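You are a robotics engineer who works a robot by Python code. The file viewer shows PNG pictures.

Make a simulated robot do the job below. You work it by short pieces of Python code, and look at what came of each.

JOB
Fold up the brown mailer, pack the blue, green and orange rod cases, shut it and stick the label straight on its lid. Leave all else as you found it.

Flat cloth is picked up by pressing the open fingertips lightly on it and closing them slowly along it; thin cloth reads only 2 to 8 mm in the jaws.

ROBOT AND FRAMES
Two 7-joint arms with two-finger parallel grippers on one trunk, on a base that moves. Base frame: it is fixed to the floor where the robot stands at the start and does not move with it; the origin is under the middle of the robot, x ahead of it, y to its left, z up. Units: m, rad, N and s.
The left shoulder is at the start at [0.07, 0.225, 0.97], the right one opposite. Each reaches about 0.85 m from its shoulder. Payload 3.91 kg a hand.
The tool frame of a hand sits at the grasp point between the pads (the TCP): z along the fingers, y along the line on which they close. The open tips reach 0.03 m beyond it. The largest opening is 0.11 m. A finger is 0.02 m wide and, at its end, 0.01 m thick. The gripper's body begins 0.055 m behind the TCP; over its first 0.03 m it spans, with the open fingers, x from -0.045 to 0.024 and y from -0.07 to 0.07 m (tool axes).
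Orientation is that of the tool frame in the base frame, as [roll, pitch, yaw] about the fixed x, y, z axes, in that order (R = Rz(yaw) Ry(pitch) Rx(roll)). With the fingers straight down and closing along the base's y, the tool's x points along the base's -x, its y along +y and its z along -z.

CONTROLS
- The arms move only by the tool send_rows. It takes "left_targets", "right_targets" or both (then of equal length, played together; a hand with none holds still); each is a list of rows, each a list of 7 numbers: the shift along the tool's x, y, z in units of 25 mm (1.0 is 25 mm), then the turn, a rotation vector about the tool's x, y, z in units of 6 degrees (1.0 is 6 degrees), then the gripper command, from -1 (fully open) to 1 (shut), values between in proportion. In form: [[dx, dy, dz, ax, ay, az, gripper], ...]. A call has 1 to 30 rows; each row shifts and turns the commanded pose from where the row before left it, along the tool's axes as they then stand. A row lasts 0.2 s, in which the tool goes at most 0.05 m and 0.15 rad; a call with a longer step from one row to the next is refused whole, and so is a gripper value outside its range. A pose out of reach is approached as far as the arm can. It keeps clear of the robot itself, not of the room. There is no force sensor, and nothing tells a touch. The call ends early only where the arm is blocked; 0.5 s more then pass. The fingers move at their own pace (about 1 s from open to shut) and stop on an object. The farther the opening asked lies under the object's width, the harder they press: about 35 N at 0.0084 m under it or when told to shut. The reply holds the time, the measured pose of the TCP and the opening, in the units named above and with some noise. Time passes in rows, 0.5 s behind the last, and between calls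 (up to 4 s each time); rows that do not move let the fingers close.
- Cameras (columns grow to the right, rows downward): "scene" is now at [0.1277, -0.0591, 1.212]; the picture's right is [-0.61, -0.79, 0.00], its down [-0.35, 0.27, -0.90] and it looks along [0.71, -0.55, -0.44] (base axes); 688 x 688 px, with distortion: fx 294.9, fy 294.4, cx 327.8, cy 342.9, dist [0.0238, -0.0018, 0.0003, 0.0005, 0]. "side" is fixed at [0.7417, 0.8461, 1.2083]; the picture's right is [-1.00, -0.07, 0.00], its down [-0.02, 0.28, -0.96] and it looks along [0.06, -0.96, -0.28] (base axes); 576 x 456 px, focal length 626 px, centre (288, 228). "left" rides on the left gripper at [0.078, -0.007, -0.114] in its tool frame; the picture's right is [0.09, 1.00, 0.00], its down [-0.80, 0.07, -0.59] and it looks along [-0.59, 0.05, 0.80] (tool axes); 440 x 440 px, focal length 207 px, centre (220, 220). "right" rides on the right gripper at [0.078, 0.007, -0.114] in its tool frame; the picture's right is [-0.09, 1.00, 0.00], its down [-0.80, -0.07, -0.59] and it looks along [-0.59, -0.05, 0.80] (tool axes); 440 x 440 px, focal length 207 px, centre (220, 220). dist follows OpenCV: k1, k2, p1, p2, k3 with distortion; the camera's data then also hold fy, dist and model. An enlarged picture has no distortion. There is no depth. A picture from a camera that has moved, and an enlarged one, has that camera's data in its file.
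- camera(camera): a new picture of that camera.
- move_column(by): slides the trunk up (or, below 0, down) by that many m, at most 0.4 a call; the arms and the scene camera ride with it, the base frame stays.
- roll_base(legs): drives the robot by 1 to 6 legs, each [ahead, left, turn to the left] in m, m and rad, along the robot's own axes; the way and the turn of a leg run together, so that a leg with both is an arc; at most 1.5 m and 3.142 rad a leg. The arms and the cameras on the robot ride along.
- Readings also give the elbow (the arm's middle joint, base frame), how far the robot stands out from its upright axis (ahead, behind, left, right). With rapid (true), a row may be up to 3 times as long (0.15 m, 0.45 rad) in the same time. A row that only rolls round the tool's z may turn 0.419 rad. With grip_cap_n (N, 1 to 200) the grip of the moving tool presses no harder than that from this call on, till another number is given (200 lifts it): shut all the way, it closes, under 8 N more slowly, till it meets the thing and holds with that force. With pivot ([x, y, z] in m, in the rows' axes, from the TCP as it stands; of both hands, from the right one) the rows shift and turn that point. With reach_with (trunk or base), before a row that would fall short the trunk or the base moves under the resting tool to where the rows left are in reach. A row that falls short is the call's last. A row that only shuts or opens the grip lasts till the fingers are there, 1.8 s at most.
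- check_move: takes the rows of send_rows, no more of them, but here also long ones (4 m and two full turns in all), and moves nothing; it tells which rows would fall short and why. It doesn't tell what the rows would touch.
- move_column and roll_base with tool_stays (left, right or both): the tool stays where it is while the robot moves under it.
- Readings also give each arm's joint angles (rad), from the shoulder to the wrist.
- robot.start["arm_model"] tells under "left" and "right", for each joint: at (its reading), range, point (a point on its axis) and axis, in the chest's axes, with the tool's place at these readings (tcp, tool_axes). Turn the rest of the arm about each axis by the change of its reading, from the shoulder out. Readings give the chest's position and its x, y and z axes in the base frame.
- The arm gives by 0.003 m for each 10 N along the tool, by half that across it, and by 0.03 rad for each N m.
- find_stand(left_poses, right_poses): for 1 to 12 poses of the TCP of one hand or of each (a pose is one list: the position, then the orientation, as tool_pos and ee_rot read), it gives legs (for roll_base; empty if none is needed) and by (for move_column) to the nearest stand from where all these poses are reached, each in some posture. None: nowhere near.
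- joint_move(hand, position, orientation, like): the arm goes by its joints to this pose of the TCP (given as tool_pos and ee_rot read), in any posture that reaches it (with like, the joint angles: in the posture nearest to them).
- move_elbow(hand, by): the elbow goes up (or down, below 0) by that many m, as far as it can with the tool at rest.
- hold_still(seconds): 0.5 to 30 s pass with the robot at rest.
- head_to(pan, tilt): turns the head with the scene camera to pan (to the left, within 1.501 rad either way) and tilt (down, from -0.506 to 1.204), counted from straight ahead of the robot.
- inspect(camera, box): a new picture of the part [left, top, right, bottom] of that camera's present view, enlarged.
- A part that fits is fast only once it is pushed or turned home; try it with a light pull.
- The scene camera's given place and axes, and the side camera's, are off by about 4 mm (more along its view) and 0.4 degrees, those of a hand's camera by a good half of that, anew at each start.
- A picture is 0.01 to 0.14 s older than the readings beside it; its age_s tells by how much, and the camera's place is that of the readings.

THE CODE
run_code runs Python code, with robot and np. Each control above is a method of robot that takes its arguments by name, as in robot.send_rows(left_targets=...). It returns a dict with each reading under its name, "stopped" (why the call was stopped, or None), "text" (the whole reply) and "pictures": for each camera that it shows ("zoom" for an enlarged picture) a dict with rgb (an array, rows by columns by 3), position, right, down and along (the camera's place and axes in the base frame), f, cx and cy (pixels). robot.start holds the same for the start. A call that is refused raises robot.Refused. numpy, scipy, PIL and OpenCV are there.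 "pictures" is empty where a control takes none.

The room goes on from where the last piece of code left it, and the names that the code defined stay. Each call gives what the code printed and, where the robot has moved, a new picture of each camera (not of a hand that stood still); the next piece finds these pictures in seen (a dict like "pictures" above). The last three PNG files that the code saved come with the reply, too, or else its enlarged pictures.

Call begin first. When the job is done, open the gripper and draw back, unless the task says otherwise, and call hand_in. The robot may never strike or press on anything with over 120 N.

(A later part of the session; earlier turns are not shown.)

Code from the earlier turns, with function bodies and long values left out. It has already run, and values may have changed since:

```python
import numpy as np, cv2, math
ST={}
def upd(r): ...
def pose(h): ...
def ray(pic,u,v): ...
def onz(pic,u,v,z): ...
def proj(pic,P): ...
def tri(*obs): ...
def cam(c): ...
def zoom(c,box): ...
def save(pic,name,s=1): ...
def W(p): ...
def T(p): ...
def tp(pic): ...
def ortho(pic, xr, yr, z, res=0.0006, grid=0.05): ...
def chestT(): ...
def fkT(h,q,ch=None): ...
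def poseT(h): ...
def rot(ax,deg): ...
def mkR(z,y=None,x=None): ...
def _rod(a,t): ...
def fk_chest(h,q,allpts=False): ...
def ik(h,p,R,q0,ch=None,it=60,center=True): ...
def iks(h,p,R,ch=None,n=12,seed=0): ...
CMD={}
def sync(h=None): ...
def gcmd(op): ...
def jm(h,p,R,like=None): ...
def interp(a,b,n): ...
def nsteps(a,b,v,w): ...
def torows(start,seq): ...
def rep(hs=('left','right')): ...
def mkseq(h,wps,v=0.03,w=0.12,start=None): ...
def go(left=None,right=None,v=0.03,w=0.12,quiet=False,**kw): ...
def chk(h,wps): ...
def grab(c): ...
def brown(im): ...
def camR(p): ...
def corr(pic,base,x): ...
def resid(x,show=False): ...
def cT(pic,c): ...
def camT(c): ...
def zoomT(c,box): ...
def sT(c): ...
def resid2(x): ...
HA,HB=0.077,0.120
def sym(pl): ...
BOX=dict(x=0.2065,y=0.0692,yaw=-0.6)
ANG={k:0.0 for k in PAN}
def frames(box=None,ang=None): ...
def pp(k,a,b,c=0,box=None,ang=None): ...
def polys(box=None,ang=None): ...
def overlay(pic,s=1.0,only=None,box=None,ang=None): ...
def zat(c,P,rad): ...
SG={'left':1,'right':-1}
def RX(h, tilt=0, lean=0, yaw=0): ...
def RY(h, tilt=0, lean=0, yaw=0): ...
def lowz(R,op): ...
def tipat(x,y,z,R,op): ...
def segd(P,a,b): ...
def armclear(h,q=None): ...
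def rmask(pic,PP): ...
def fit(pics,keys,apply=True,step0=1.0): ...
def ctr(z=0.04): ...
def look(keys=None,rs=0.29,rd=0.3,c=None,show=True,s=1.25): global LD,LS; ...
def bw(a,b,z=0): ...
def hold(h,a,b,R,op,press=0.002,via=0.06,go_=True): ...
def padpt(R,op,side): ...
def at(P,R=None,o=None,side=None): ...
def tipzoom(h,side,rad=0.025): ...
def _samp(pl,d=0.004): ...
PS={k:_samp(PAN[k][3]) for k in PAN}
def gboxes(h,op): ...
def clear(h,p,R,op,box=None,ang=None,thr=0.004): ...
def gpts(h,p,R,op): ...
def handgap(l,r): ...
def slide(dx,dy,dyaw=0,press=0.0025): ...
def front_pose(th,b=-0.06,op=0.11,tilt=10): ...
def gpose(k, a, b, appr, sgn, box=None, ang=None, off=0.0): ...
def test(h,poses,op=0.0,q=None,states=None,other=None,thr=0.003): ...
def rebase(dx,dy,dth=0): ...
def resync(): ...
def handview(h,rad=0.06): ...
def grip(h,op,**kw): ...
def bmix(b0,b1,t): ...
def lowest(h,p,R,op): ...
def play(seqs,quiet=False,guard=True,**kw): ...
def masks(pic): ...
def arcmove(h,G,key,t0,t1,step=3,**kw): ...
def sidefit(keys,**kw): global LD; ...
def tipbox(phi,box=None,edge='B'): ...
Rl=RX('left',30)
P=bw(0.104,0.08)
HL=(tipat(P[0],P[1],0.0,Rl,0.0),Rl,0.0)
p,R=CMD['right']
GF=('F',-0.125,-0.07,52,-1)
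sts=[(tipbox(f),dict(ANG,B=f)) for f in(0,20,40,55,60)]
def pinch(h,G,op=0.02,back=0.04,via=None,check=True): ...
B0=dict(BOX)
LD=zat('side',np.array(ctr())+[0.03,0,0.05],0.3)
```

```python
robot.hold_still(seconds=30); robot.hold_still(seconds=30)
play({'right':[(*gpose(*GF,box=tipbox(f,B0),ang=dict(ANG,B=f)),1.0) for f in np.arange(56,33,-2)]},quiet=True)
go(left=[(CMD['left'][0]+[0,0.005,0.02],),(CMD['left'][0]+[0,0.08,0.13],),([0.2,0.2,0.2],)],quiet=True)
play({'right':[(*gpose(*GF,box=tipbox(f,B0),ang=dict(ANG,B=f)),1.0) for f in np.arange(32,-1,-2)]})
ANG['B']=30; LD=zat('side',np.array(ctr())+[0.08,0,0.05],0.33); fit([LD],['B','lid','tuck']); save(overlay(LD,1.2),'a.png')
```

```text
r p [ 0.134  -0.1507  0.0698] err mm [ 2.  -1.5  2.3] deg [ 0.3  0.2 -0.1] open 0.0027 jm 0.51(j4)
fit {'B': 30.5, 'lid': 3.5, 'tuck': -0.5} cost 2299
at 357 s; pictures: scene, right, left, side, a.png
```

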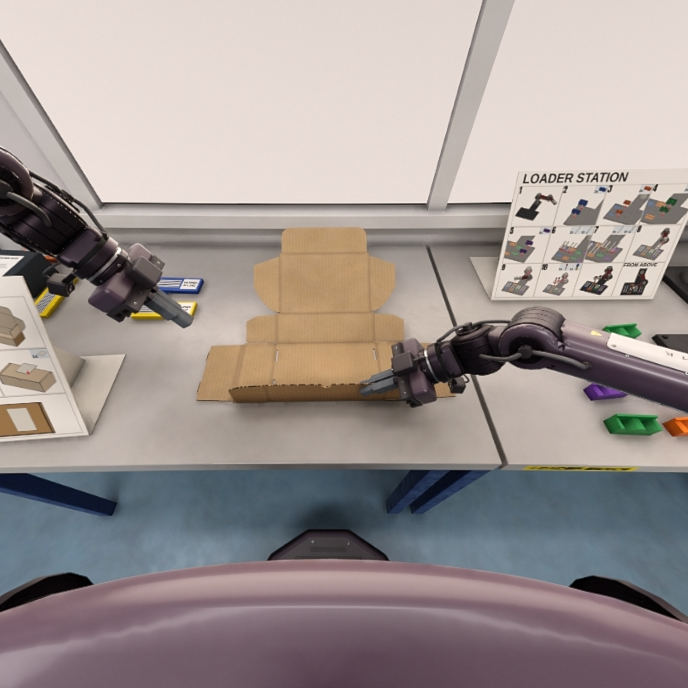

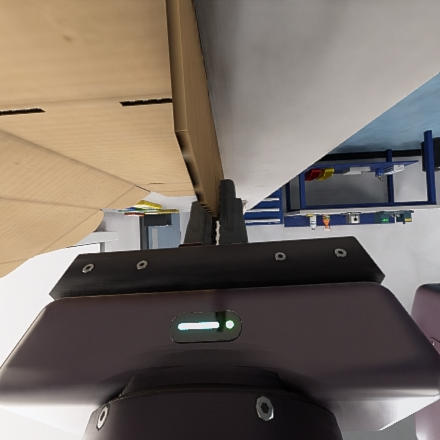

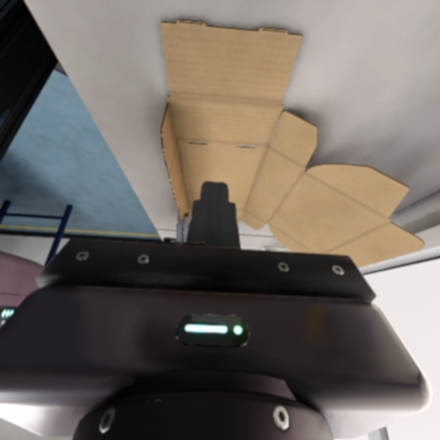

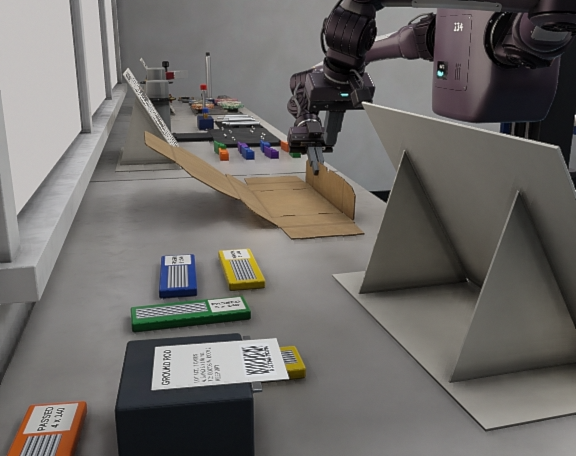

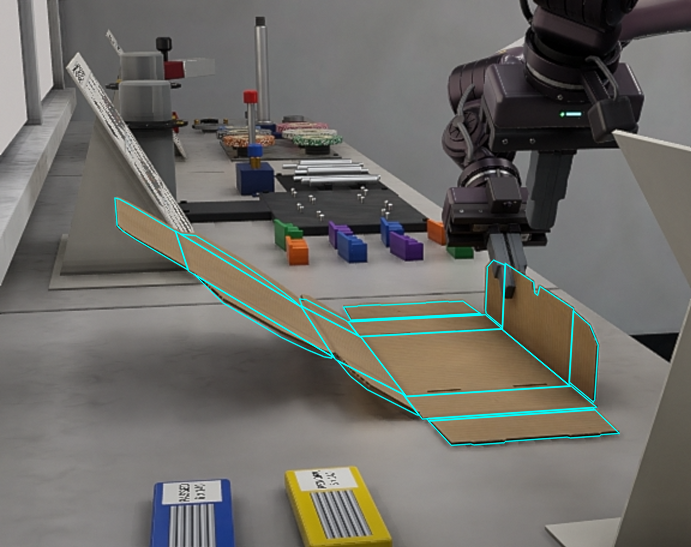

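```python
ANG.update(B=32,lid=1,tuck=0)
HR=(*CMD['right'],0.003)
def feas(h,poses,states,op=0.003,other=None,q0=None,ignore=(),ch=None):
    best=None
    seeds=[o[0] for o in iks(h,*poses[0],ch=ch,n=6)] if q0 is None else [q0]
    for q in seeds:
        qs=[];ms=[];es=[]
        for p,R in poses:
            q,e,m,_=ik(h,p,R,q,ch,it=25); qs.append(q);ms.append(m);es.append(e)
        sc=min(ms)-10*max(es)
        if best is None or sc>best[0]: best=(sc,qs,min(ms),max(es))
    col={}
    for (p,R),s in zip(poses,states):
        for k,v in clear(h,p,R,op,*s,thr=0.004).items():
            if not any(k.startswith(i.split(':')[0]) and k.split(':')[1]==i.split(':')[1] for i in ignore): col[k]=min(col.get(k,9),v)
    gap=None
    if other: gap=min(handgap((p,R,op),other) if h=='left' else handgap(other,(p,R,op)) for p,R in poses)
    if best is None: return 'noIK',col
    ac=min(armclear(h,q) for q in best[1]) if h=='left' and ch is None else None
    feas.q=best[1]
    return 'm%.2f e%.3f'%(best[2],best[3]),best[1][0].round(1),col,gap,ac and round(ac,3)
IG=[f+':'+p for f in('tip','fing') for p in('B','lid','dL','eBL','dR','eBR')]
for bx in(0.21,0.13):
  for G in [('lid',0.19,0.105,-100,1),('lid',0.19,0.105,-100,-1),('lid',0.22,0.105,-90,1),('B',0.14,0.11,-115,1),('B',0.14,0.11,-115,-1)]:
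    b=dict(BOX,x=bx); sts=[(b,dict(ANG,B=t)) for t in(32,60,90,110)]
    print(bx,G,feas('left',[gpose(*G,box=b_,ang=a) for b_,a in sts],sts,ignore=IG))
```

```text
0.21 ('lid', 0.19, 0.105, -100, 1) ('noIK', {'wrist2:table': 3.0})
0.21 ('lid', 0.19, 0.105, -100, -1) ('noIK', {'wrist2:table': 3.0, 'cam:table': -8.3})
0.21 ('lid', 0.22, 0.105, -90, 1) ('noIK', {'wrist2:table': 1.8})
0.21 ('B', 0.14, 0.11, -115, 1) ('noIK', {'body:table': -11.1, 'wrist2:table': 1.7})
0.21 ('B', 0.14, 0.11, -115, -1) ('noIK', {'motor:dL': 3.1, 'body:table': -11.1, 'wrist2:table': 1.7, 'cam:table': -11.7})
0.13 ('lid', 0.19, 0.105, -100, 1) ('m0.48 e0.000', array([ 1.2,  0.6, -1.8,  0.8,  0.5,  1.4, -0.7]), {'wrist2:table': 3.0}, None, np.float64(0.023))
0.13 ('lid', 0.19, 0.105, -100, -1) ('m0.57 e0.000', array([ 1.2,  0.6, -1.7,  0.8, -0.5,  1.4,  1.6]), {'wrist2:table': 3.0, 'cam:table': -8.3}, None, np.float64(0.025))
0.13 ('lid', 0.22, 0.105, -90, 1) ('m0.59 e0.000', array([ 1.1,  0.6, -1.7,  0.8,  0.5,  1.3, -0.6]), {'wrist2:table': 1.8}, None, np.float64(0.019))
0.13 ('B', 0.14, 0.11, -115, 1) ('m0.40 e0.000', array([ 1.3,  0.5, -2. ,  0.8, -0.3,  1.5, -1.4]), {'body:table': -11.1, 'wrist2:table': 1.7}, None, np.float64(0.041))
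0.13 ('B', 0.14, 0.11, -115, -1) ('m0.45 e0.000', array([ 1.3,  0.5, -2. ,  0.8, -0.5,  1.6,  1.6]), {'motor:dL': 3.1, 'body:table': -11.1, 'wrist2:table': 1.7, 'cam:table': -11.7}, None, np.float64(0.042))
at 357 s; pictures: none, as the robot has not moved
```

```python
for bx,by,yw in((0.13,-0.05,0),(0.15,-0.05,-20)):
  b=dict(BOX,x=bx,y=by,yaw=yw)
  GL=('F',-0.125,0.05,-40,1); pl=gpose(*GL,box=b)
  print('L',pl[1][:,0],feas('left',[gpose(*GL),pl],[(BOX,ANG),(b,ANG)],ignore=['tip:F','fing:F']))
  for G in [('lid',0.20,-0.108,112,1),('lid',0.20,-0.108,112,-1),('lid',0.22,-0.108,105,-1)]:
    sts=[(b,dict(ANG,B=t)) for t in(32,60,90,105)]
    print(bx,yw,G,feas('right',[gpose(*G,box=b_,ang=a) for b_,a in sts],sts,ignore=IG,other=(*pl,0.003)),[clear('left',*pl,0.003,*s,thr=-0.0005) for s in sts[-1:]])
```

```text
L [ 0.0224  0.766  -0.6424] ('m0.20 e0.000', array([ 1.1,  1. , -1.2,  2. , -1. ,  0.1,  0.9]), {}, None, np.float64(0.137))
0.13 0 ('lid', 0.2, -0.108, 112, 1) ('m0.32 e0.000', array([ 1.3,  0.3, -1.9,  0.5, -0.2,  1.7,  1.9]), {'body:dR': 3.4}, 0.1896, None) [{}]
0.13 0 ('lid', 0.2, -0.108, 112, -1) ('m0.33 e0.000', array([ 1.3,  0.4, -1.9,  0.5,  0. ,  1.7, -1. ]), {'body:dR': 3.4}, 0.1896, None) [{}]
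0.13 0 ('lid', 0.22, -0.108, 105, -1) ('m0.39 e0.000', array([ 1.2,  0.4, -1.8,  0.5, -0. ,  1.6, -1. ]), {}, 0.1948, None) [{}]
L [ 0.2831  0.7122 -0.6424] ('m0.42 e0.000', array([ 1.2,  1. , -1.4,  2.1, -0.9,  0.1,  1. ]), {}, None, np.float64(0.133))
0.15 -20 ('lid', 0.2, -0.108, 112, 1) ('m0.28 e0.000', array([ 1.1,  0.8, -1.4,  1.1, -0.7,  1.1,  1.6]), {'body:dR': 3.4}, 0.1896, None) [{}]
0.15 -20 ('lid', 0.2, -0.108, 112, -1) ('m0.28 e0.000', array([ 1.1,  0.8, -1.4,  1.1, -0.7,  1.1, -1.6]), {'body:dR': 3.4}, 0.1896, None) [{}]
0.15 -20 ('lid', 0.22, -0.108, 105, -1) ('m0.29 e0.000', array([ 1. ,  0.9, -1.3,  1.1, -0.7,  1.1, -1.5]), {}, 0.1948, None) [{}]
at 357 s; pictures: none, as the robot has not moved
```

```python
BOX['x']+=0.001; BOX['y']-=0.001
GL=('F',-0.125,0.05,-40,1)
print(handgap((*gpose(*GL),0.02),HR))
pinch('left',GL,via=[([0.14,0.10,0.17],None,0.02)])
grip('right',0.03,quiet=True); p,R=CMD['right']; go(right=[(p-0.05*R[:,2],),([0.10,-0.33,0.17],)],quiet=True)
B1=dict(x=0.15,y=-0.05,yaw=-20)
go(left=[gpose(*GL,box=bmix(BOX,B1,t)) for t in np.linspace(0,1,6)[1:]],v=0.006,w=0.03); BOX.update(B1)
look(['x','y','yaw'],show=False); fit([LD],['B','lid']); 
save(np.hstack([overlay(LS)[100:556],overlay(LD)]),'a.png')
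```

```text
0.1052
l p [0.131  0.0144 0.0723] err mm [1.3 1.7 0.3] deg [-0.   0.3 -0.4] open 0.0026 jm 0.43(j4)
l p [0.0988 0.0429 0.0737] err mm [-0.2  0.6  1.7] deg [ 0.1 -0.1 -0. ] open 0.0026 jm 0.48(j4)
fit {'x': 0.1482, 'y': -0.052, 'yaw': -19.6} cost 3796
fit {'B': 32.0, 'lid': 0.5} cost 1454
at 371 s; pictures: scene, right, left, side, a.png
```

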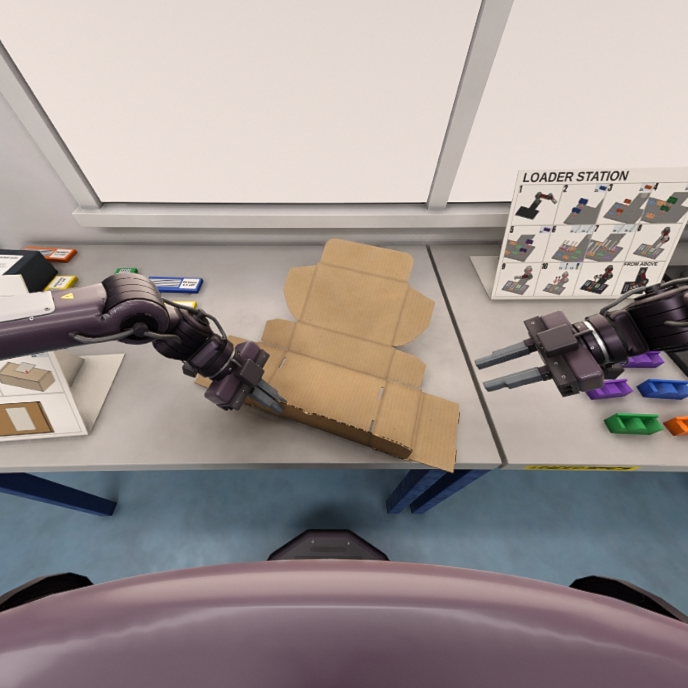

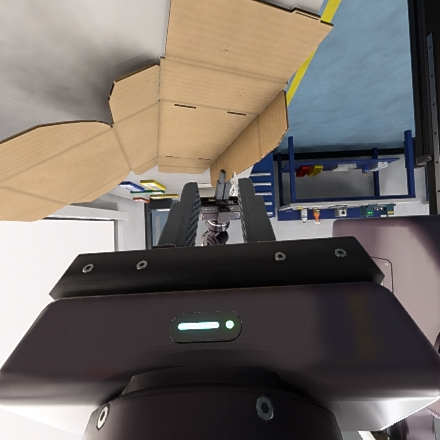

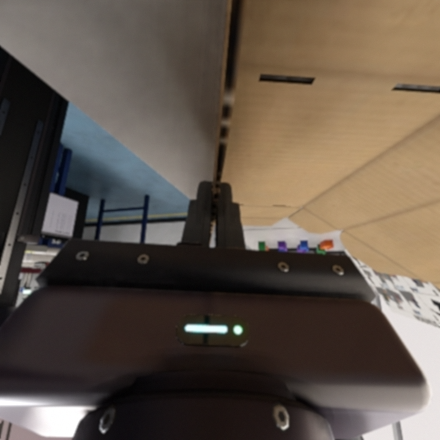

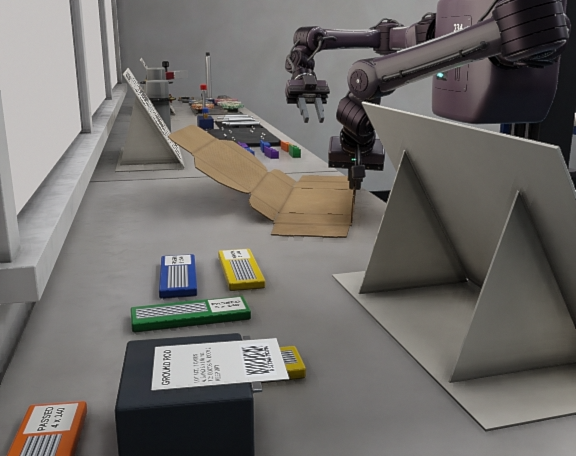

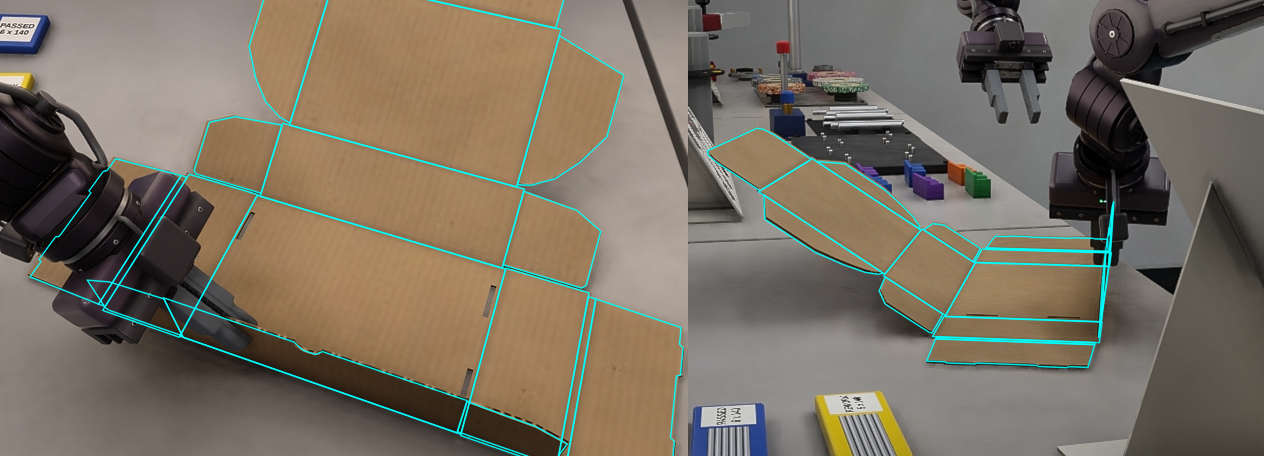

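```python
HLp=(*CMD['left'],0.003)
GB=('lid',0.215,-0.105,107,-1)
sts=[(dict(BOX),dict(ANG,B=t)) for t in(32,60,90,105,115,122)]
p,R=gpose(*GB); pre=p-0.08*R[:,2]; print(R[:,0],ST['right_joint angles'])
print(feas('right',[(pre,R)]+[gpose(*GB,box=b_,ang=a) for b_,a in sts],sts[:1]+sts,ignore=IG,other=HLp,q0=np.array(ST['right_joint angles'])))
print([clear('left',*HLp,*s,thr=0.003) for s in sts[-3:]])
go(right=[(pre+[0,0,0.06],R,0.03),(pre,R)],quiet=True)
save(overlay(handview('right',0.1),1.2),'a.png'); rep(['right'])
```

```text
[0.8579 0.0045 0.5138] [1.433, 1.592, -1.438, 1.998, -1.093, 0.81, 0.571]
('m0.18 e0.000', array([ 1.2,  1. , -1.7,  1.1, -0.2,  1.3, -1.2]), {}, 0.1696, None)
[{'tip+:F': 1.7, 'fing+:F': 1.8, 'tip-:F': -1.0, 'fing-:F': -1.1}, {'tip+:F': 1.7, 'fing+:F': 1.8, 'tip-:F': -1.0, 'fing-:F': -1.1}, {'tip+:F': 1.7, 'fing+:F': 1.8, 'tip-:F': -1.0, 'fing-:F': -1.1, 'body:lid': -2.6, 'wrist:lid': -0.3, 'body:dL': -7.3, 'wrist:dL': 0.0}]
r p [ 0.2863 -0.3258  0.0927] err mm [ 0.6 -1.6  0.7] deg [-0.  -0.3  0. ] open 0.0299 jm 0.69(j6)
at 376 s; pictures: scene, right, side, a.png
```

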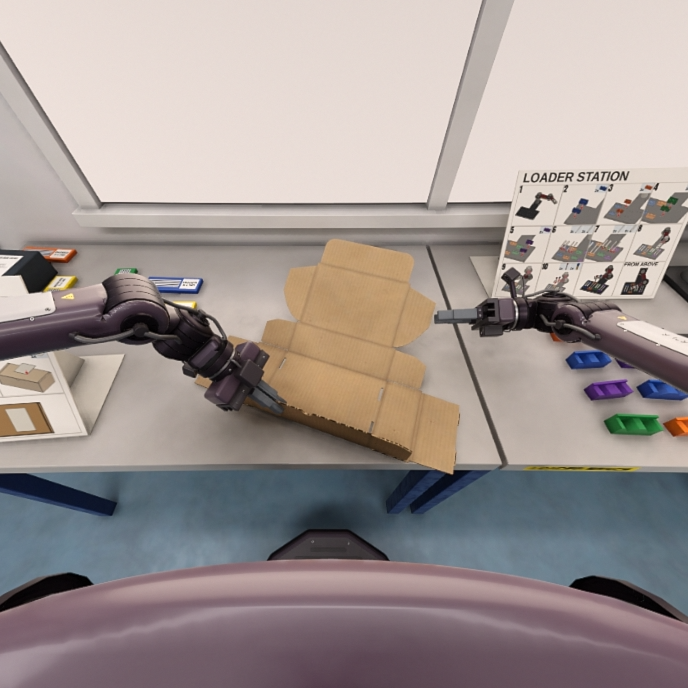

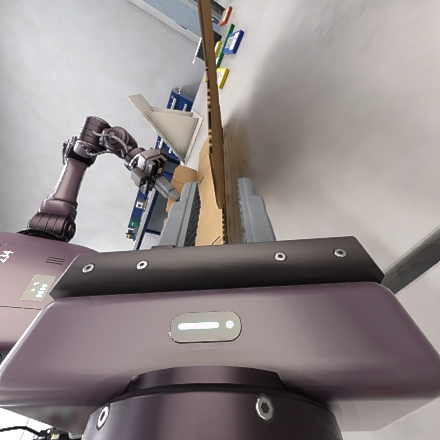

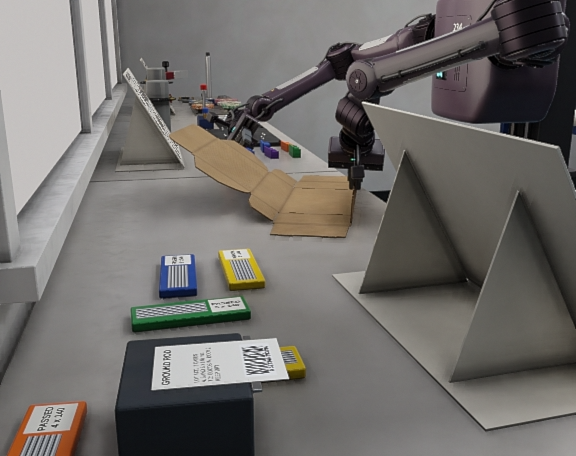

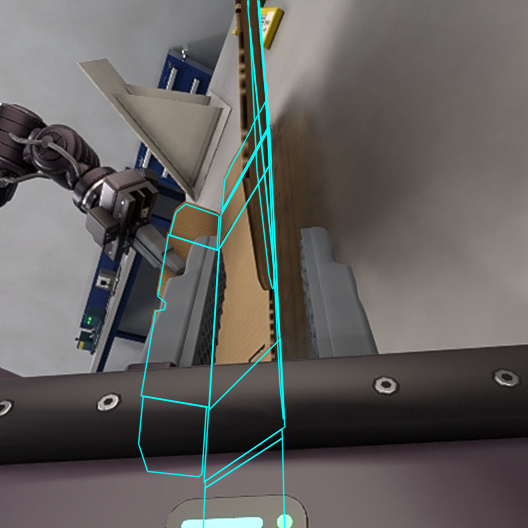

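```python
ANG['B']=33; p,R=gpose(*GB)
go(right=(p,R),v=0.008,quiet=True); grip('right',0.0,grip_cap_n=20)
assert 0.0012<ST['right_opening']<0.0045
arcmove('right',GB,'B',33,75,step=2)
arcmove('right',GB,'B',75,114,step=2); rep(['left'])
look(None,c=ctr(0.1))
```

```text
r p [ 0.2934 -0.2489  0.0834] err mm [ 1.9 -3.9  1.8] deg [0.1 0.2 0. ] open 0.0025 jm 0.87(j6)
r p [ 0.2151 -0.2197  0.1445] err mm [ 4.1 -3.3  1.5] deg [-0.3 -0.1 -0.2] open 0.0025 jm 0.64(j4)
r p [ 0.1169 -0.1829  0.1401] err mm [-2.2  0.6  5.2] deg [-0.2 -0.5 -0.3] open 0.0028 jm 0.20(j4)
l p [0.098  0.0435 0.0736] err mm [-1.   1.2  1.6] deg [ 0.5  0.1 -0.3] open 0.0026 jm 0.49(j4)
at 389 s; pictures: scene, right, side, a.png
```

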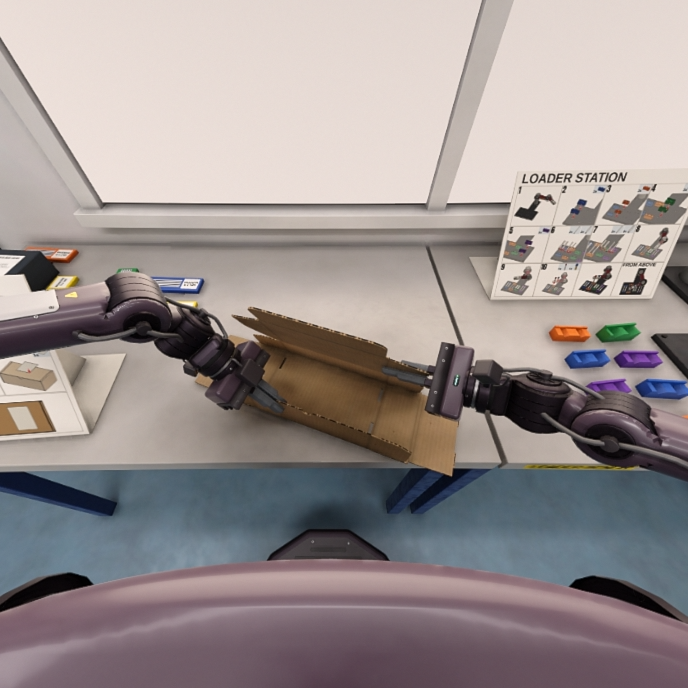

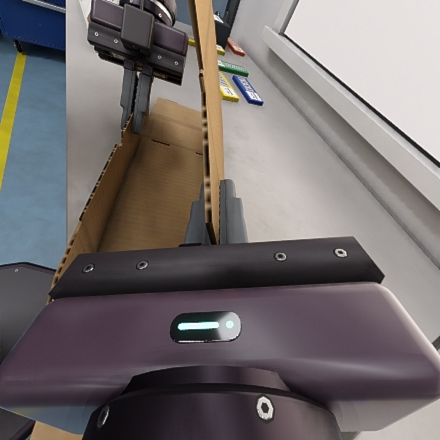

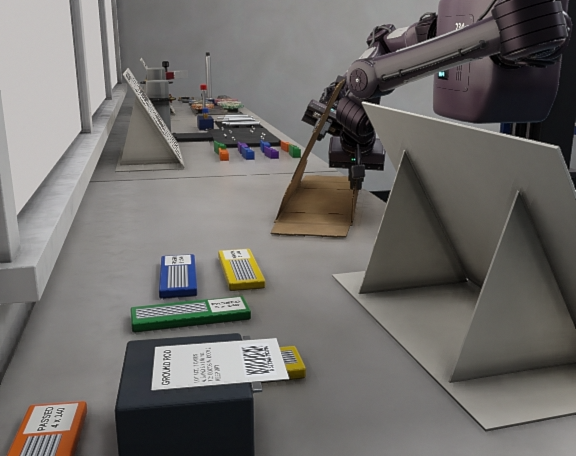

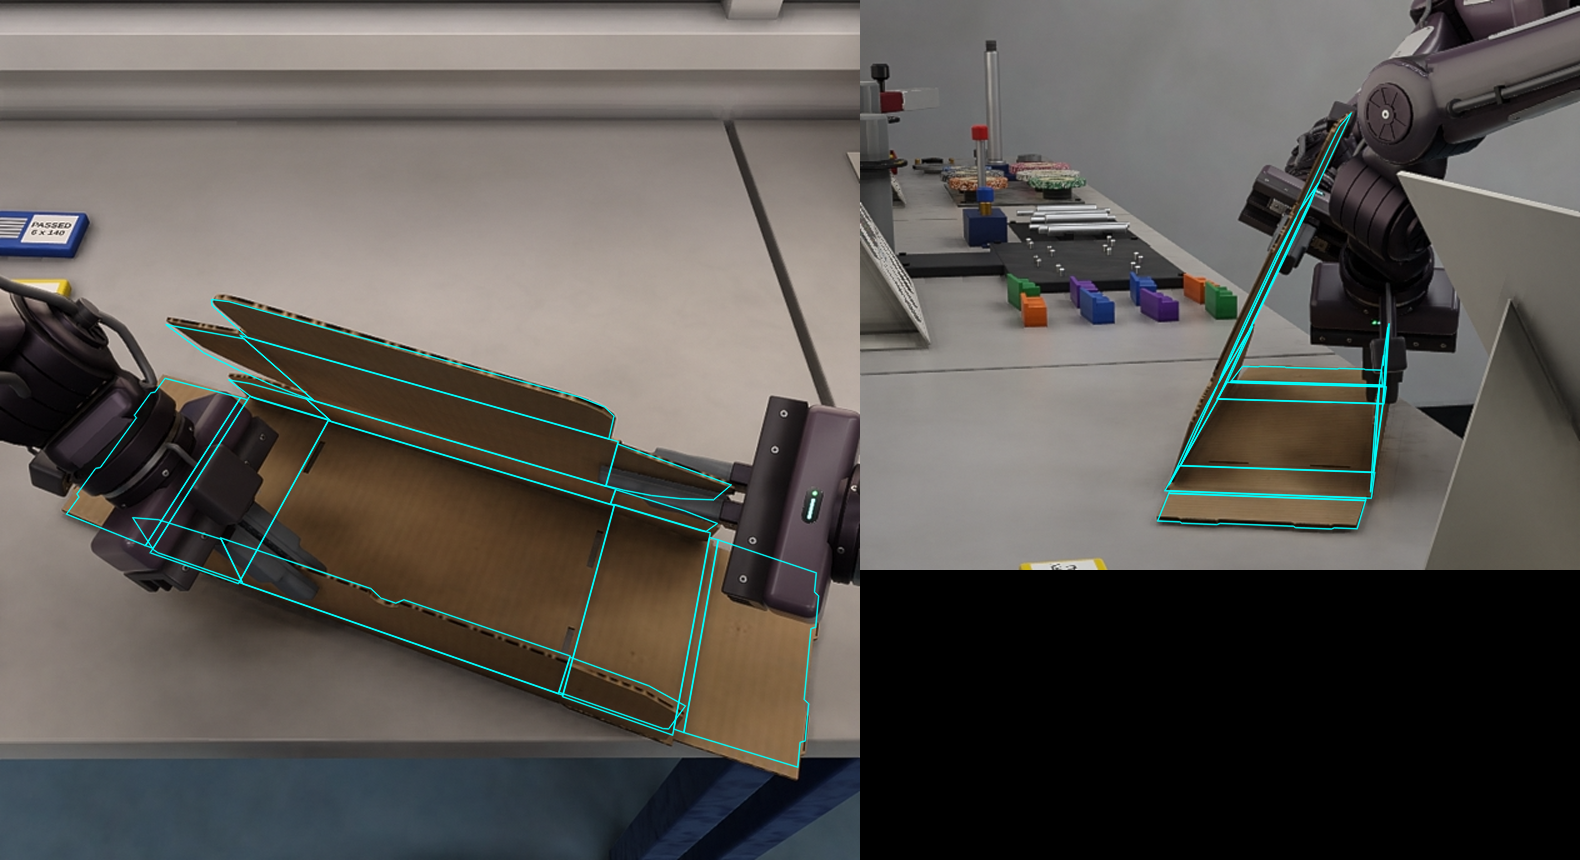

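```python
robot.hold_still(seconds=30); upd(robot.hold_still(seconds=30)); rep()
arcmove('right',GB,'B',114,88,step=2); grip('right',0.06)
p,R=CMD['right']; go(right=(p-0.085*R[:,2],),v=0.015)
LD=zat('side',ctr(0.12),0.28); fit([LD],['B','lid','tuck']); save(overlay(LD,1.2),'a.png')
```

```text
l p [0.0989 0.0442 0.0717] err mm [-0.1  1.9 -0.3] deg [ 0.2 -0.  -0. ] open 0.0026 jm 0.49(j4)
r p [ 0.1165 -0.1828  0.1396] err mm [-2.6  0.8  4.7] deg [ 0.1 -0.6 -0.1] open 0.0027 jm 0.20(j4)
r p [ 0.181  -0.2066  0.1507] err mm [ 0.9 -1.3  2.9] deg [ 0.4 -0.4  0.1] open 0.0027 jm 0.47(j4)
r p [ 0.18   -0.2085  0.1477] err mm [-0.1 -3.2 -0.1] deg [ 0.2  0.2 -0.1] open 0.0594 jm 0.47(j4)
r p [ 0.1548 -0.2843  0.173 ] err mm [ 1.4 -2.2  0.4] deg [0.2 0.2 0.1] open 0.0594 jm 0.45(j4)
fit {'B': 88.0, 'lid': -3.5, 'tuck': 3.0} cost 1493
at 456 s; pictures: scene, right, side, a.png
```

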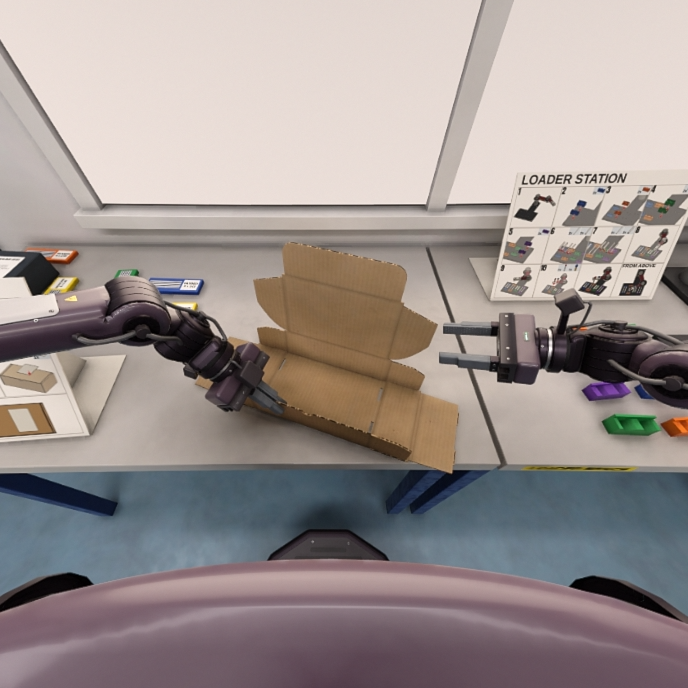

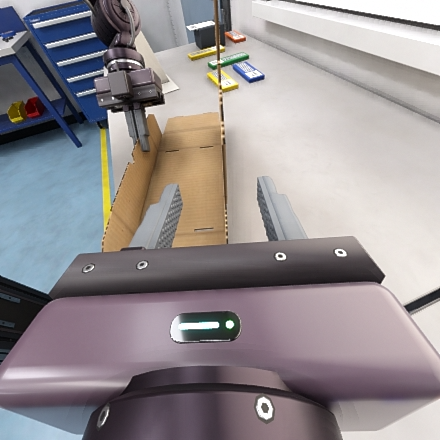

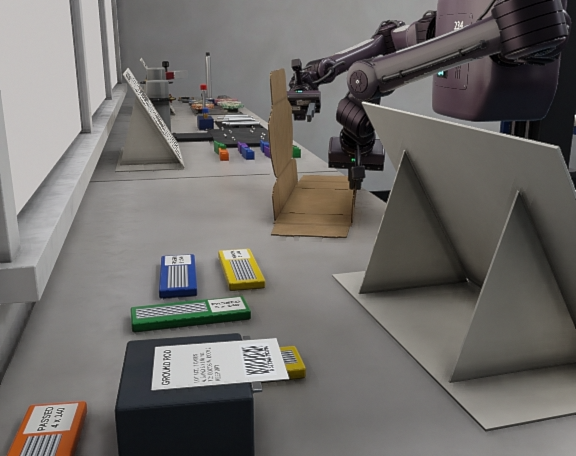

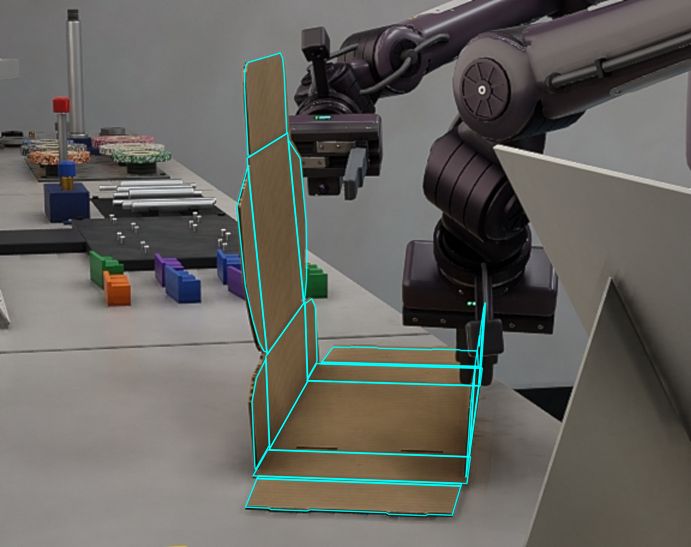

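```python
ANG.update(B=87,lid=-1,tuck=0)
IGE=[f+':'+p for f in('tip','fing') for p in('eBR',)]
for bx,by,yw in((0.2,-0.05,0),(0.2,-0.05,15),(0.2,-0.05,-15)):
  b=dict(BOX,x=bx,y=by,yaw=yw); pl=gpose(*GL,box=b)
  for sg in(1,-1):
    G=('eBR',0.112,-0.16,142,sg); sts=[(b,dict(ANG,eBR=t)) for t in(0,30,60,90,110,125)]
    print(yw,sg,feas('right',[gpose(*G,box=b_,ang=a) for b_,a in sts],sts,ignore=IGE,other=(*pl,0.003)))
  for sg in(1,-1):
    G=('eFR',-0.112,-0.16,20,sg); sts=[(b,dict(ANG,eBR=92,eFR=t)) for t in(0,30,60,90,110,125)]
    print('  F',yw,sg,feas('right',[gpose(*G,box=b_,ang=a) for b_,a in sts],sts,ignore=['tip:eFR','fing:eFR'],other=(*pl,0.003)))
```

```text
0 1 ('m0.00 e0.130', array([ 1.5,  0.8, -1.7,  1.3, -1. ,  0.6,  0.6]), {}, 0.0271, None)
0 -1 ('m0.13 e0.000', array([ 1.6,  0.7, -1.9,  1.3, -0.9,  0.7, -2.4]), {'cam:dR': 0.6}, 0.0324, None)
  F 0 1 ('m0.00 e0.234', array([ 1.5,  1.1, -1.7,  2.1, -1.1,  0.1, -2.1]), {'wrist2:tuck': -10.4, 'wrist2:lid': -0.7, 'wrist2:dR': 0.3}, 0.0809, None)
  F 0 -1 ('m0.20 e0.000', array([ 1.5,  1.1, -1.7,  2.1, -1.1,  0.1,  1. ]), {'cam:lid': -22.0, 'wrist2:tuck': -10.4, 'cam:dR': -23.3, 'wrist2:lid': -0.7, 'wrist2:dR': 0.3}, 0.0809, None)
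15 1 ('m0.00 e0.099', array([ 1.6,  0.3, -2.1,  0.7, -1. ,  1. ,  0.4]), {}, 0.0271, None)
15 -1 ('m0.16 e0.000', array([ 1.7,  0.4, -2.3,  0.9, -0.6,  1.1, -2.4]), {'cam:dR': 0.6}, 0.0324, None)
  F 15 1 ('m0.00 e0.323', array([ 1.7,  0.9, -1.9,  1.8, -1.1,  0.3, -2.5]), {'wrist2:tuck': -10.4, 'wrist2:lid': -0.7, 'wrist2:dR': 0.3}, 0.0809, None)
  F 15 -1 ('m0.17 e0.000', array([ 1.6,  0.9, -1.8,  1.8, -1.2,  0.2,  0.6]), {'cam:lid': -22.0, 'wrist2:tuck': -10.4, 'cam:dR': -23.3, 'wrist2:lid': -0.7, 'wrist2:dR': 0.3}, 0.0809, None)
-15 1 ('m0.00 e0.321', array([ 1.2,  1. , -1.4,  1.7, -1. ,  0.3,  0.9]), {}, 0.0271, None)
-15 -1 ('m0.10 e0.000', array([ 1.4,  1. , -1.6,  1.7, -0.9,  0.3, -2.2]), {'cam:dR': 0.6}, 0.0324, None)
  F -15 1 ('m0.00 e0.129', array([ 1.4,  1.1, -1.6,  2.3, -1.1, -0.1, -1.7]), {'wrist2:tuck': -10.4, 'wrist2:lid': -0.7, 'wrist2:dR': 0.3}, 0.0809, None)
  F -15 -1 ('m0.22 e0.000', array([ 1.4,  1.1, -1.6,  2.3, -1.1, -0.1,  1.4]), {'cam:lid': -22.0, 'wrist2:tuck': -10.4, 'cam:dR': -23.3, 'wrist2:lid': -0.7, 'wrist2:dR': 0.3}, 0.0809, None)
at 456 s; pictures: none, as the robot has not moved
```

```python
def trim(h):
    jm(h,*CMD[h],like=ST[h+'_joint angles'])
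go(right=([0.10,-0.40,0.22],),quiet=True)
q=ik('right',np.array([0.2,-0.38,0.2]),RY('right',45),[1.3,0.8,-1.4,1.5,-1.0,0.4,2.2])[0]; print(q)
jm('right',[0.2,-0.38,0.2],RY('right',45),q); grip('right',0.0,quiet=True)
B0=dict(x=0.15,y=-0.05,yaw=-20); B1=dict(x=0.20,y=-0.095,yaw=0)
go(left=[gpose(*GL,box=bmix(B0,B1,t)) for t in np.linspace(0,1,6)[1:]],v=0.006,w=0.03); BOX.update(B1)
look(['x','y','yaw'],show=False,c=ctr(0.1)); fit([LD],['B','lid'])
def pdist(h,p,R,op,k,box=None,ang=None):
    Fm=frames(box,ang); Q=(PS[k]@Fm[k][0].T+Fm[k][1]-p)@R; m=1
    for n,lo,hi in gboxes(h,op)[:4]:
        d=np.maximum(lo-Q,Q-hi); m=min(m,(np.linalg.norm(np.maximum(d,0),axis=1)+np.minimum(d.max(1),0)).min())
    return m-0.0011
def pushpose(h,k,a,b,R,op=0.0,box=None,ang=None,side=-1,gap=0.0,tip=(0,0,0.03)):
    R0,t=frames(box,ang)[k]; P=t+R0@np.array([a,b,0]); n=side*R0[:,2]; d=0.05
    for i in range(40):
        p=P+d*n-R@np.array(tip); c=pdist(h,p,R,op,k,box,ang)-gap
        if c<0.0002: break
        d-=c
    return p,R
def earpath(h,k,ths,tilt=45,r=0.055,zz=0.028):
    s=SG[h]; a=(HA+zz)*(1 if k[1]=='B' else -1); R=rot('z',BOX['yaw'])@RY(h,tilt)
    sts=[(dict(BOX),dict(ANG,**{k:t})) for t in ths]
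    return [pushpose(h,k,a,s*(0.117+r),R,0.0,*st) for st in sts],sts
for k in('eBR','eFR'):
    ps,sts=earpath('right',k,[0,15,30,45,60,90,110,125]); print(k,feas('right',ps,sts,op=0,ignore=['tip:'+k,'fing:'+k],other=(*CMD['left'],0.003),q0=np.array(ST['right_joint angles'])))
    print(np.array([p for p,R in ps]).round(3).tolist())
save(np.hstack([overlay(LS)[100:556],overlay(LD)]),'a.png')
```

```text
[ 1.9501  1.2108 -1.9085  1.4802 -1.334   0.8824  1.9519]
l p [ 0.1215 -0.0271  0.0737] err mm [ 1.  -1.3  1.7] deg [-0.   0.1 -0.1] open 0.0026 jm 0.42(j4)
fit {'x': 0.201, 'y': -0.0998, 'yaw': 0.0} cost 11590
fit {'B': 83.0, 'lid': 1.0} cost 1955
eBR ('m0.39 e0.000', array([ 1.4,  0.8, -1.7,  1.1, -1.1,  0.8,  2. ]), {}, 0.1613, None)
[[0.297, -0.293, 0.048], [0.28, -0.295, 0.05], [0.266, -0.292, 0.052], [0.251, -0.285, 0.054], [0.24, -0.276, 0.055], [0.227, -0.246, 0.057], [0.227, -0.229, 0.057], [0.23, -0.216, 0.056]]
eFR ('m0.45 e0.000', array([ 1.3,  1.4, -1.6,  1.9, -0.9,  0.5,  2.2]), {}, 0.1395, None)
[[0.11, -0.293, 0.05], [0.125, -0.294, 0.05], [0.14, -0.292, 0.051], [0.153, -0.286, 0.051], [0.165, -0.276, 0.052], [0.178, -0.246, 0.052], [0.178, -0.229, 0.052], [0.174, -0.216, 0.052]]
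at 469 s; pictures: scene, right, left, side, a.png
```

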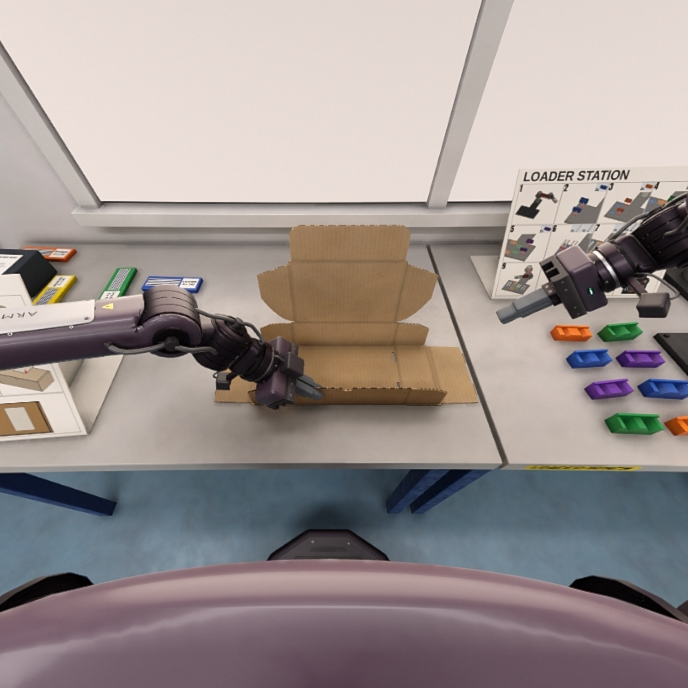

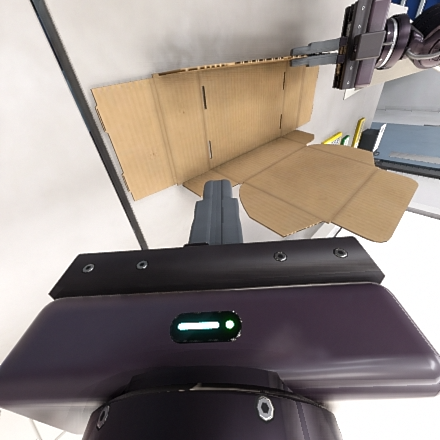

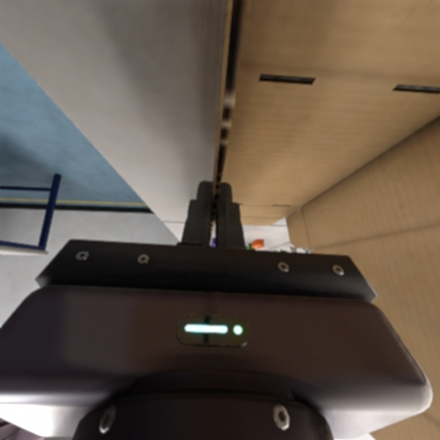

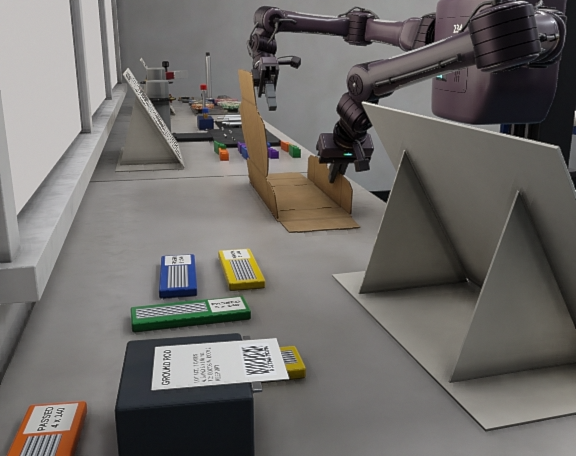

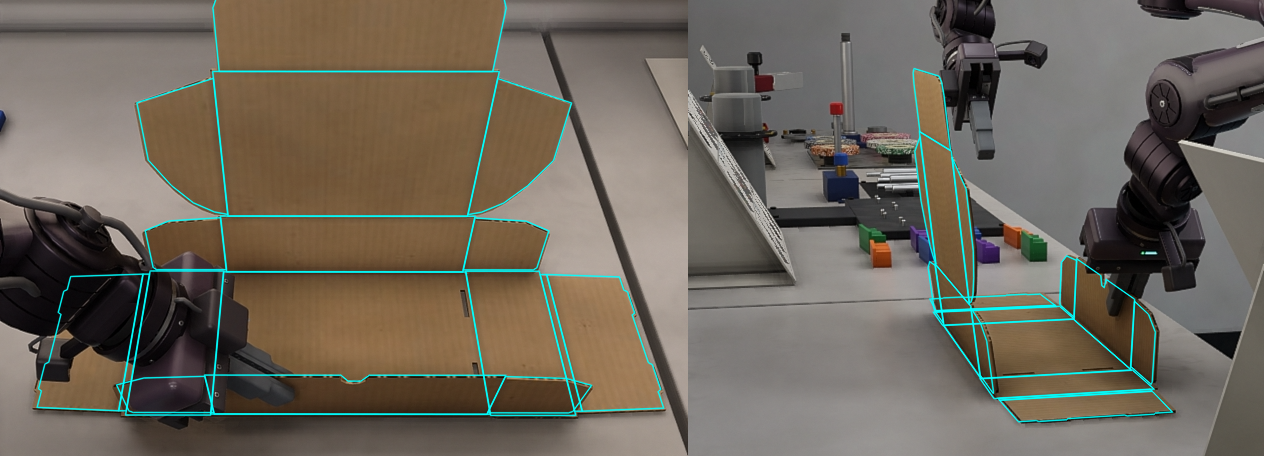

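```python
ANG.update(B=83.5,lid=0.5)
BOX['y']=-0.0985
GB=('lid',0.215,-0.105,107,-1)
sts=[(dict(BOX),dict(ANG,B=t)) for t in(83.5,100,119)]
p,R=gpose(*GB); pre=p-0.08*R[:,2]
q0=np.array([1.2,1.2,-1.5,1.6,-0.5,0.9,-0.5])
print(feas('right',[(pre,R)]+[gpose(*GB,box=b_,ang=a) for b_,a in sts],sts[:1]+sts,ignore=IG,q0=q0))
pl=gpose(*GL,box=B1,ang=dict(ANG,F=82)); print(clear('left',*pl,0.003,BOX,dict(ANG,B=119,F=82)))
jm('right',pre+[0,-0.03,0.02],R,feas.q[0]); go(right=(pre,R,0.03),quiet=True)
go(right=(p,R),v=0.01,quiet=True); grip('right',0.0,grip_cap_n=20)
assert 0.0012<ST['right_opening']<0.0045
go(left=pl,v=0.003,w=0.03,quiet=True)
arcmove('right',GB,'B',83.5,119,step=2)
robot.hold_still(seconds=30); robot.hold_still(seconds=20)
arcmove('right',GB,'B',119,90,step=2); grip('right',0.06,quiet=True)
p,R=CMD['right']; go(right=(p-0.085*R[:,2],),v=0.015,quiet=True)
go(left=gpose(*GL,box=B1,ang=dict(ANG,F=100)),v=0.003,w=0.03,quiet=True); robot.hold_still(seconds=15)
go(left=gpose(*GL,box=B1,ang=dict(ANG,F=89)),v=0.003,w=0.03,quiet=True); ANG['F']=89
LD=zat('side',ctr(0.12),0.28); fit([LD],['B','lid']); save(overlay(LD,1.2),'a.png')
```

```text
('m0.37 e0.000', array([ 1.6,  1. , -2. ,  1.2, -0.3,  1.3, -2. ]), {}, None, None)
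{'tip+:F': -0.6, 'fing+:F': -0.6, 'tip-:F': 1.4, 'fing-:F': 1.4}
r p [ 0.2961 -0.2316  0.1471] err mm [2.1 0.6 0.1] deg [-0.2  0.5  0.2] open 0.0026 jm 0.51(j3)
r p [ 0.2037 -0.2314  0.1306] err mm [-2.6  0.8  1.4] deg [-0.  -0.4 -0.3] open 0.0026 jm 0.33(j3)
r p [ 0.2765 -0.2315  0.148 ] err mm [-0.9  0.7  0.1] deg [ 0.1 -0.  -0.1] open 0.0026 jm 0.50(j3)
fit {'B': 91.5, 'lid': -1.0} cost 2348
at 560 s; pictures: scene, right, side, a.png
```

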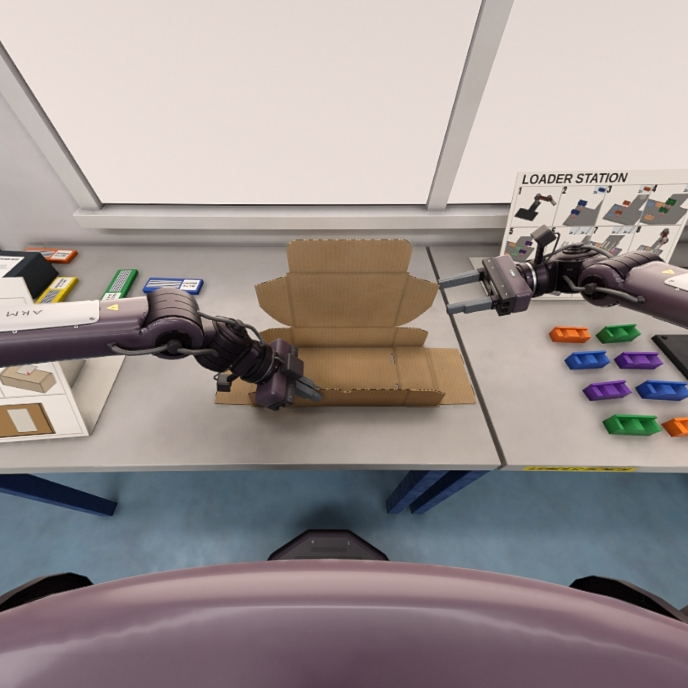

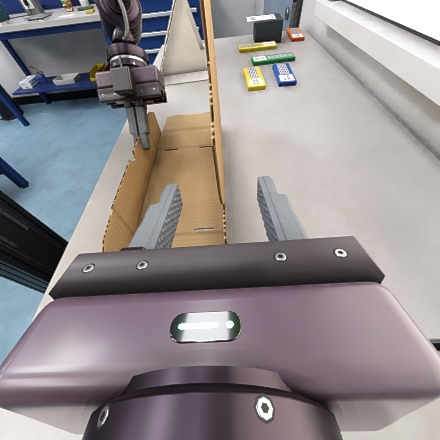

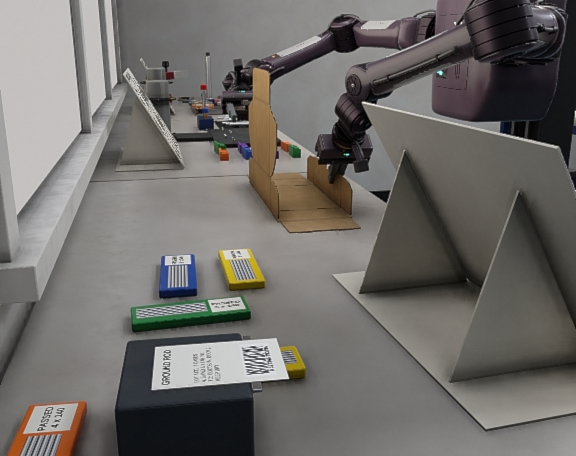

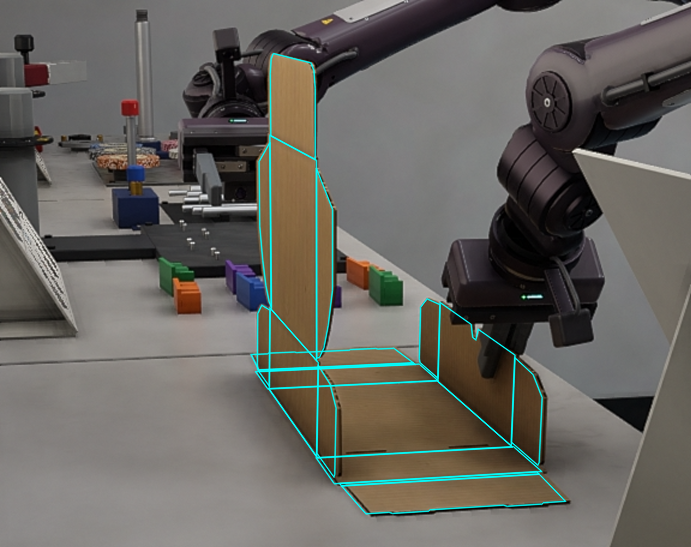

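```python
ANG.update(B=90.5,lid=0)
q=ik('right',np.array([0.28,-0.40,0.14]),RY('right',45),[1.4,0.8,-1.7,1.1,-1.1,0.8,2.0])[0]
go(right=(CMD['right'][0]+[0,-0.08,0.03],None,0.0),quiet=True)
jm('right',[0.28,-0.41,0.17],RY('right',45),q)
ths=list(range(0,123,4))+[122]
ps,sts=earpath('right','eBR',ths,zz=0.025)
p0=ps[0][0]
go(right=[(p0+[0.012,-0.04,0.04],ps[0][1]),(p0+[0.012,0,0],)],quiet=True); go(right=(p0+[0.002,0,0],),v=0.004,quiet=True)
play({'right':[(p,R,1.0) for p,R in ps]}); robot.hold_still(seconds=3)
ANG['eBR']=122; look(None,rs=0.2,show=False); im=overlay(LS)
play({'right':[(p,R,1.0) for p,R in ps[::-1][:12]]},quiet=True)
go(right=(CMD['right'][0]+[0,-0.04,0.04],),quiet=True); go(right=(CMD['right'][0]+[-0.03,-0.04,0.04],),quiet=True)
ANG['eBR']=90; look(None,rs=0.2,show=False); save(np.hstack([im,overlay(LS)]),'a.png')
```

```text
r p [ 0.2245 -0.2162  0.0464] err mm [-0.8  0.7 -0.5] deg [-0.1  0.  -0.1] open 0.0 jm 0.61(j5)
at 586 s; pictures: scene, right, side, a.png
```

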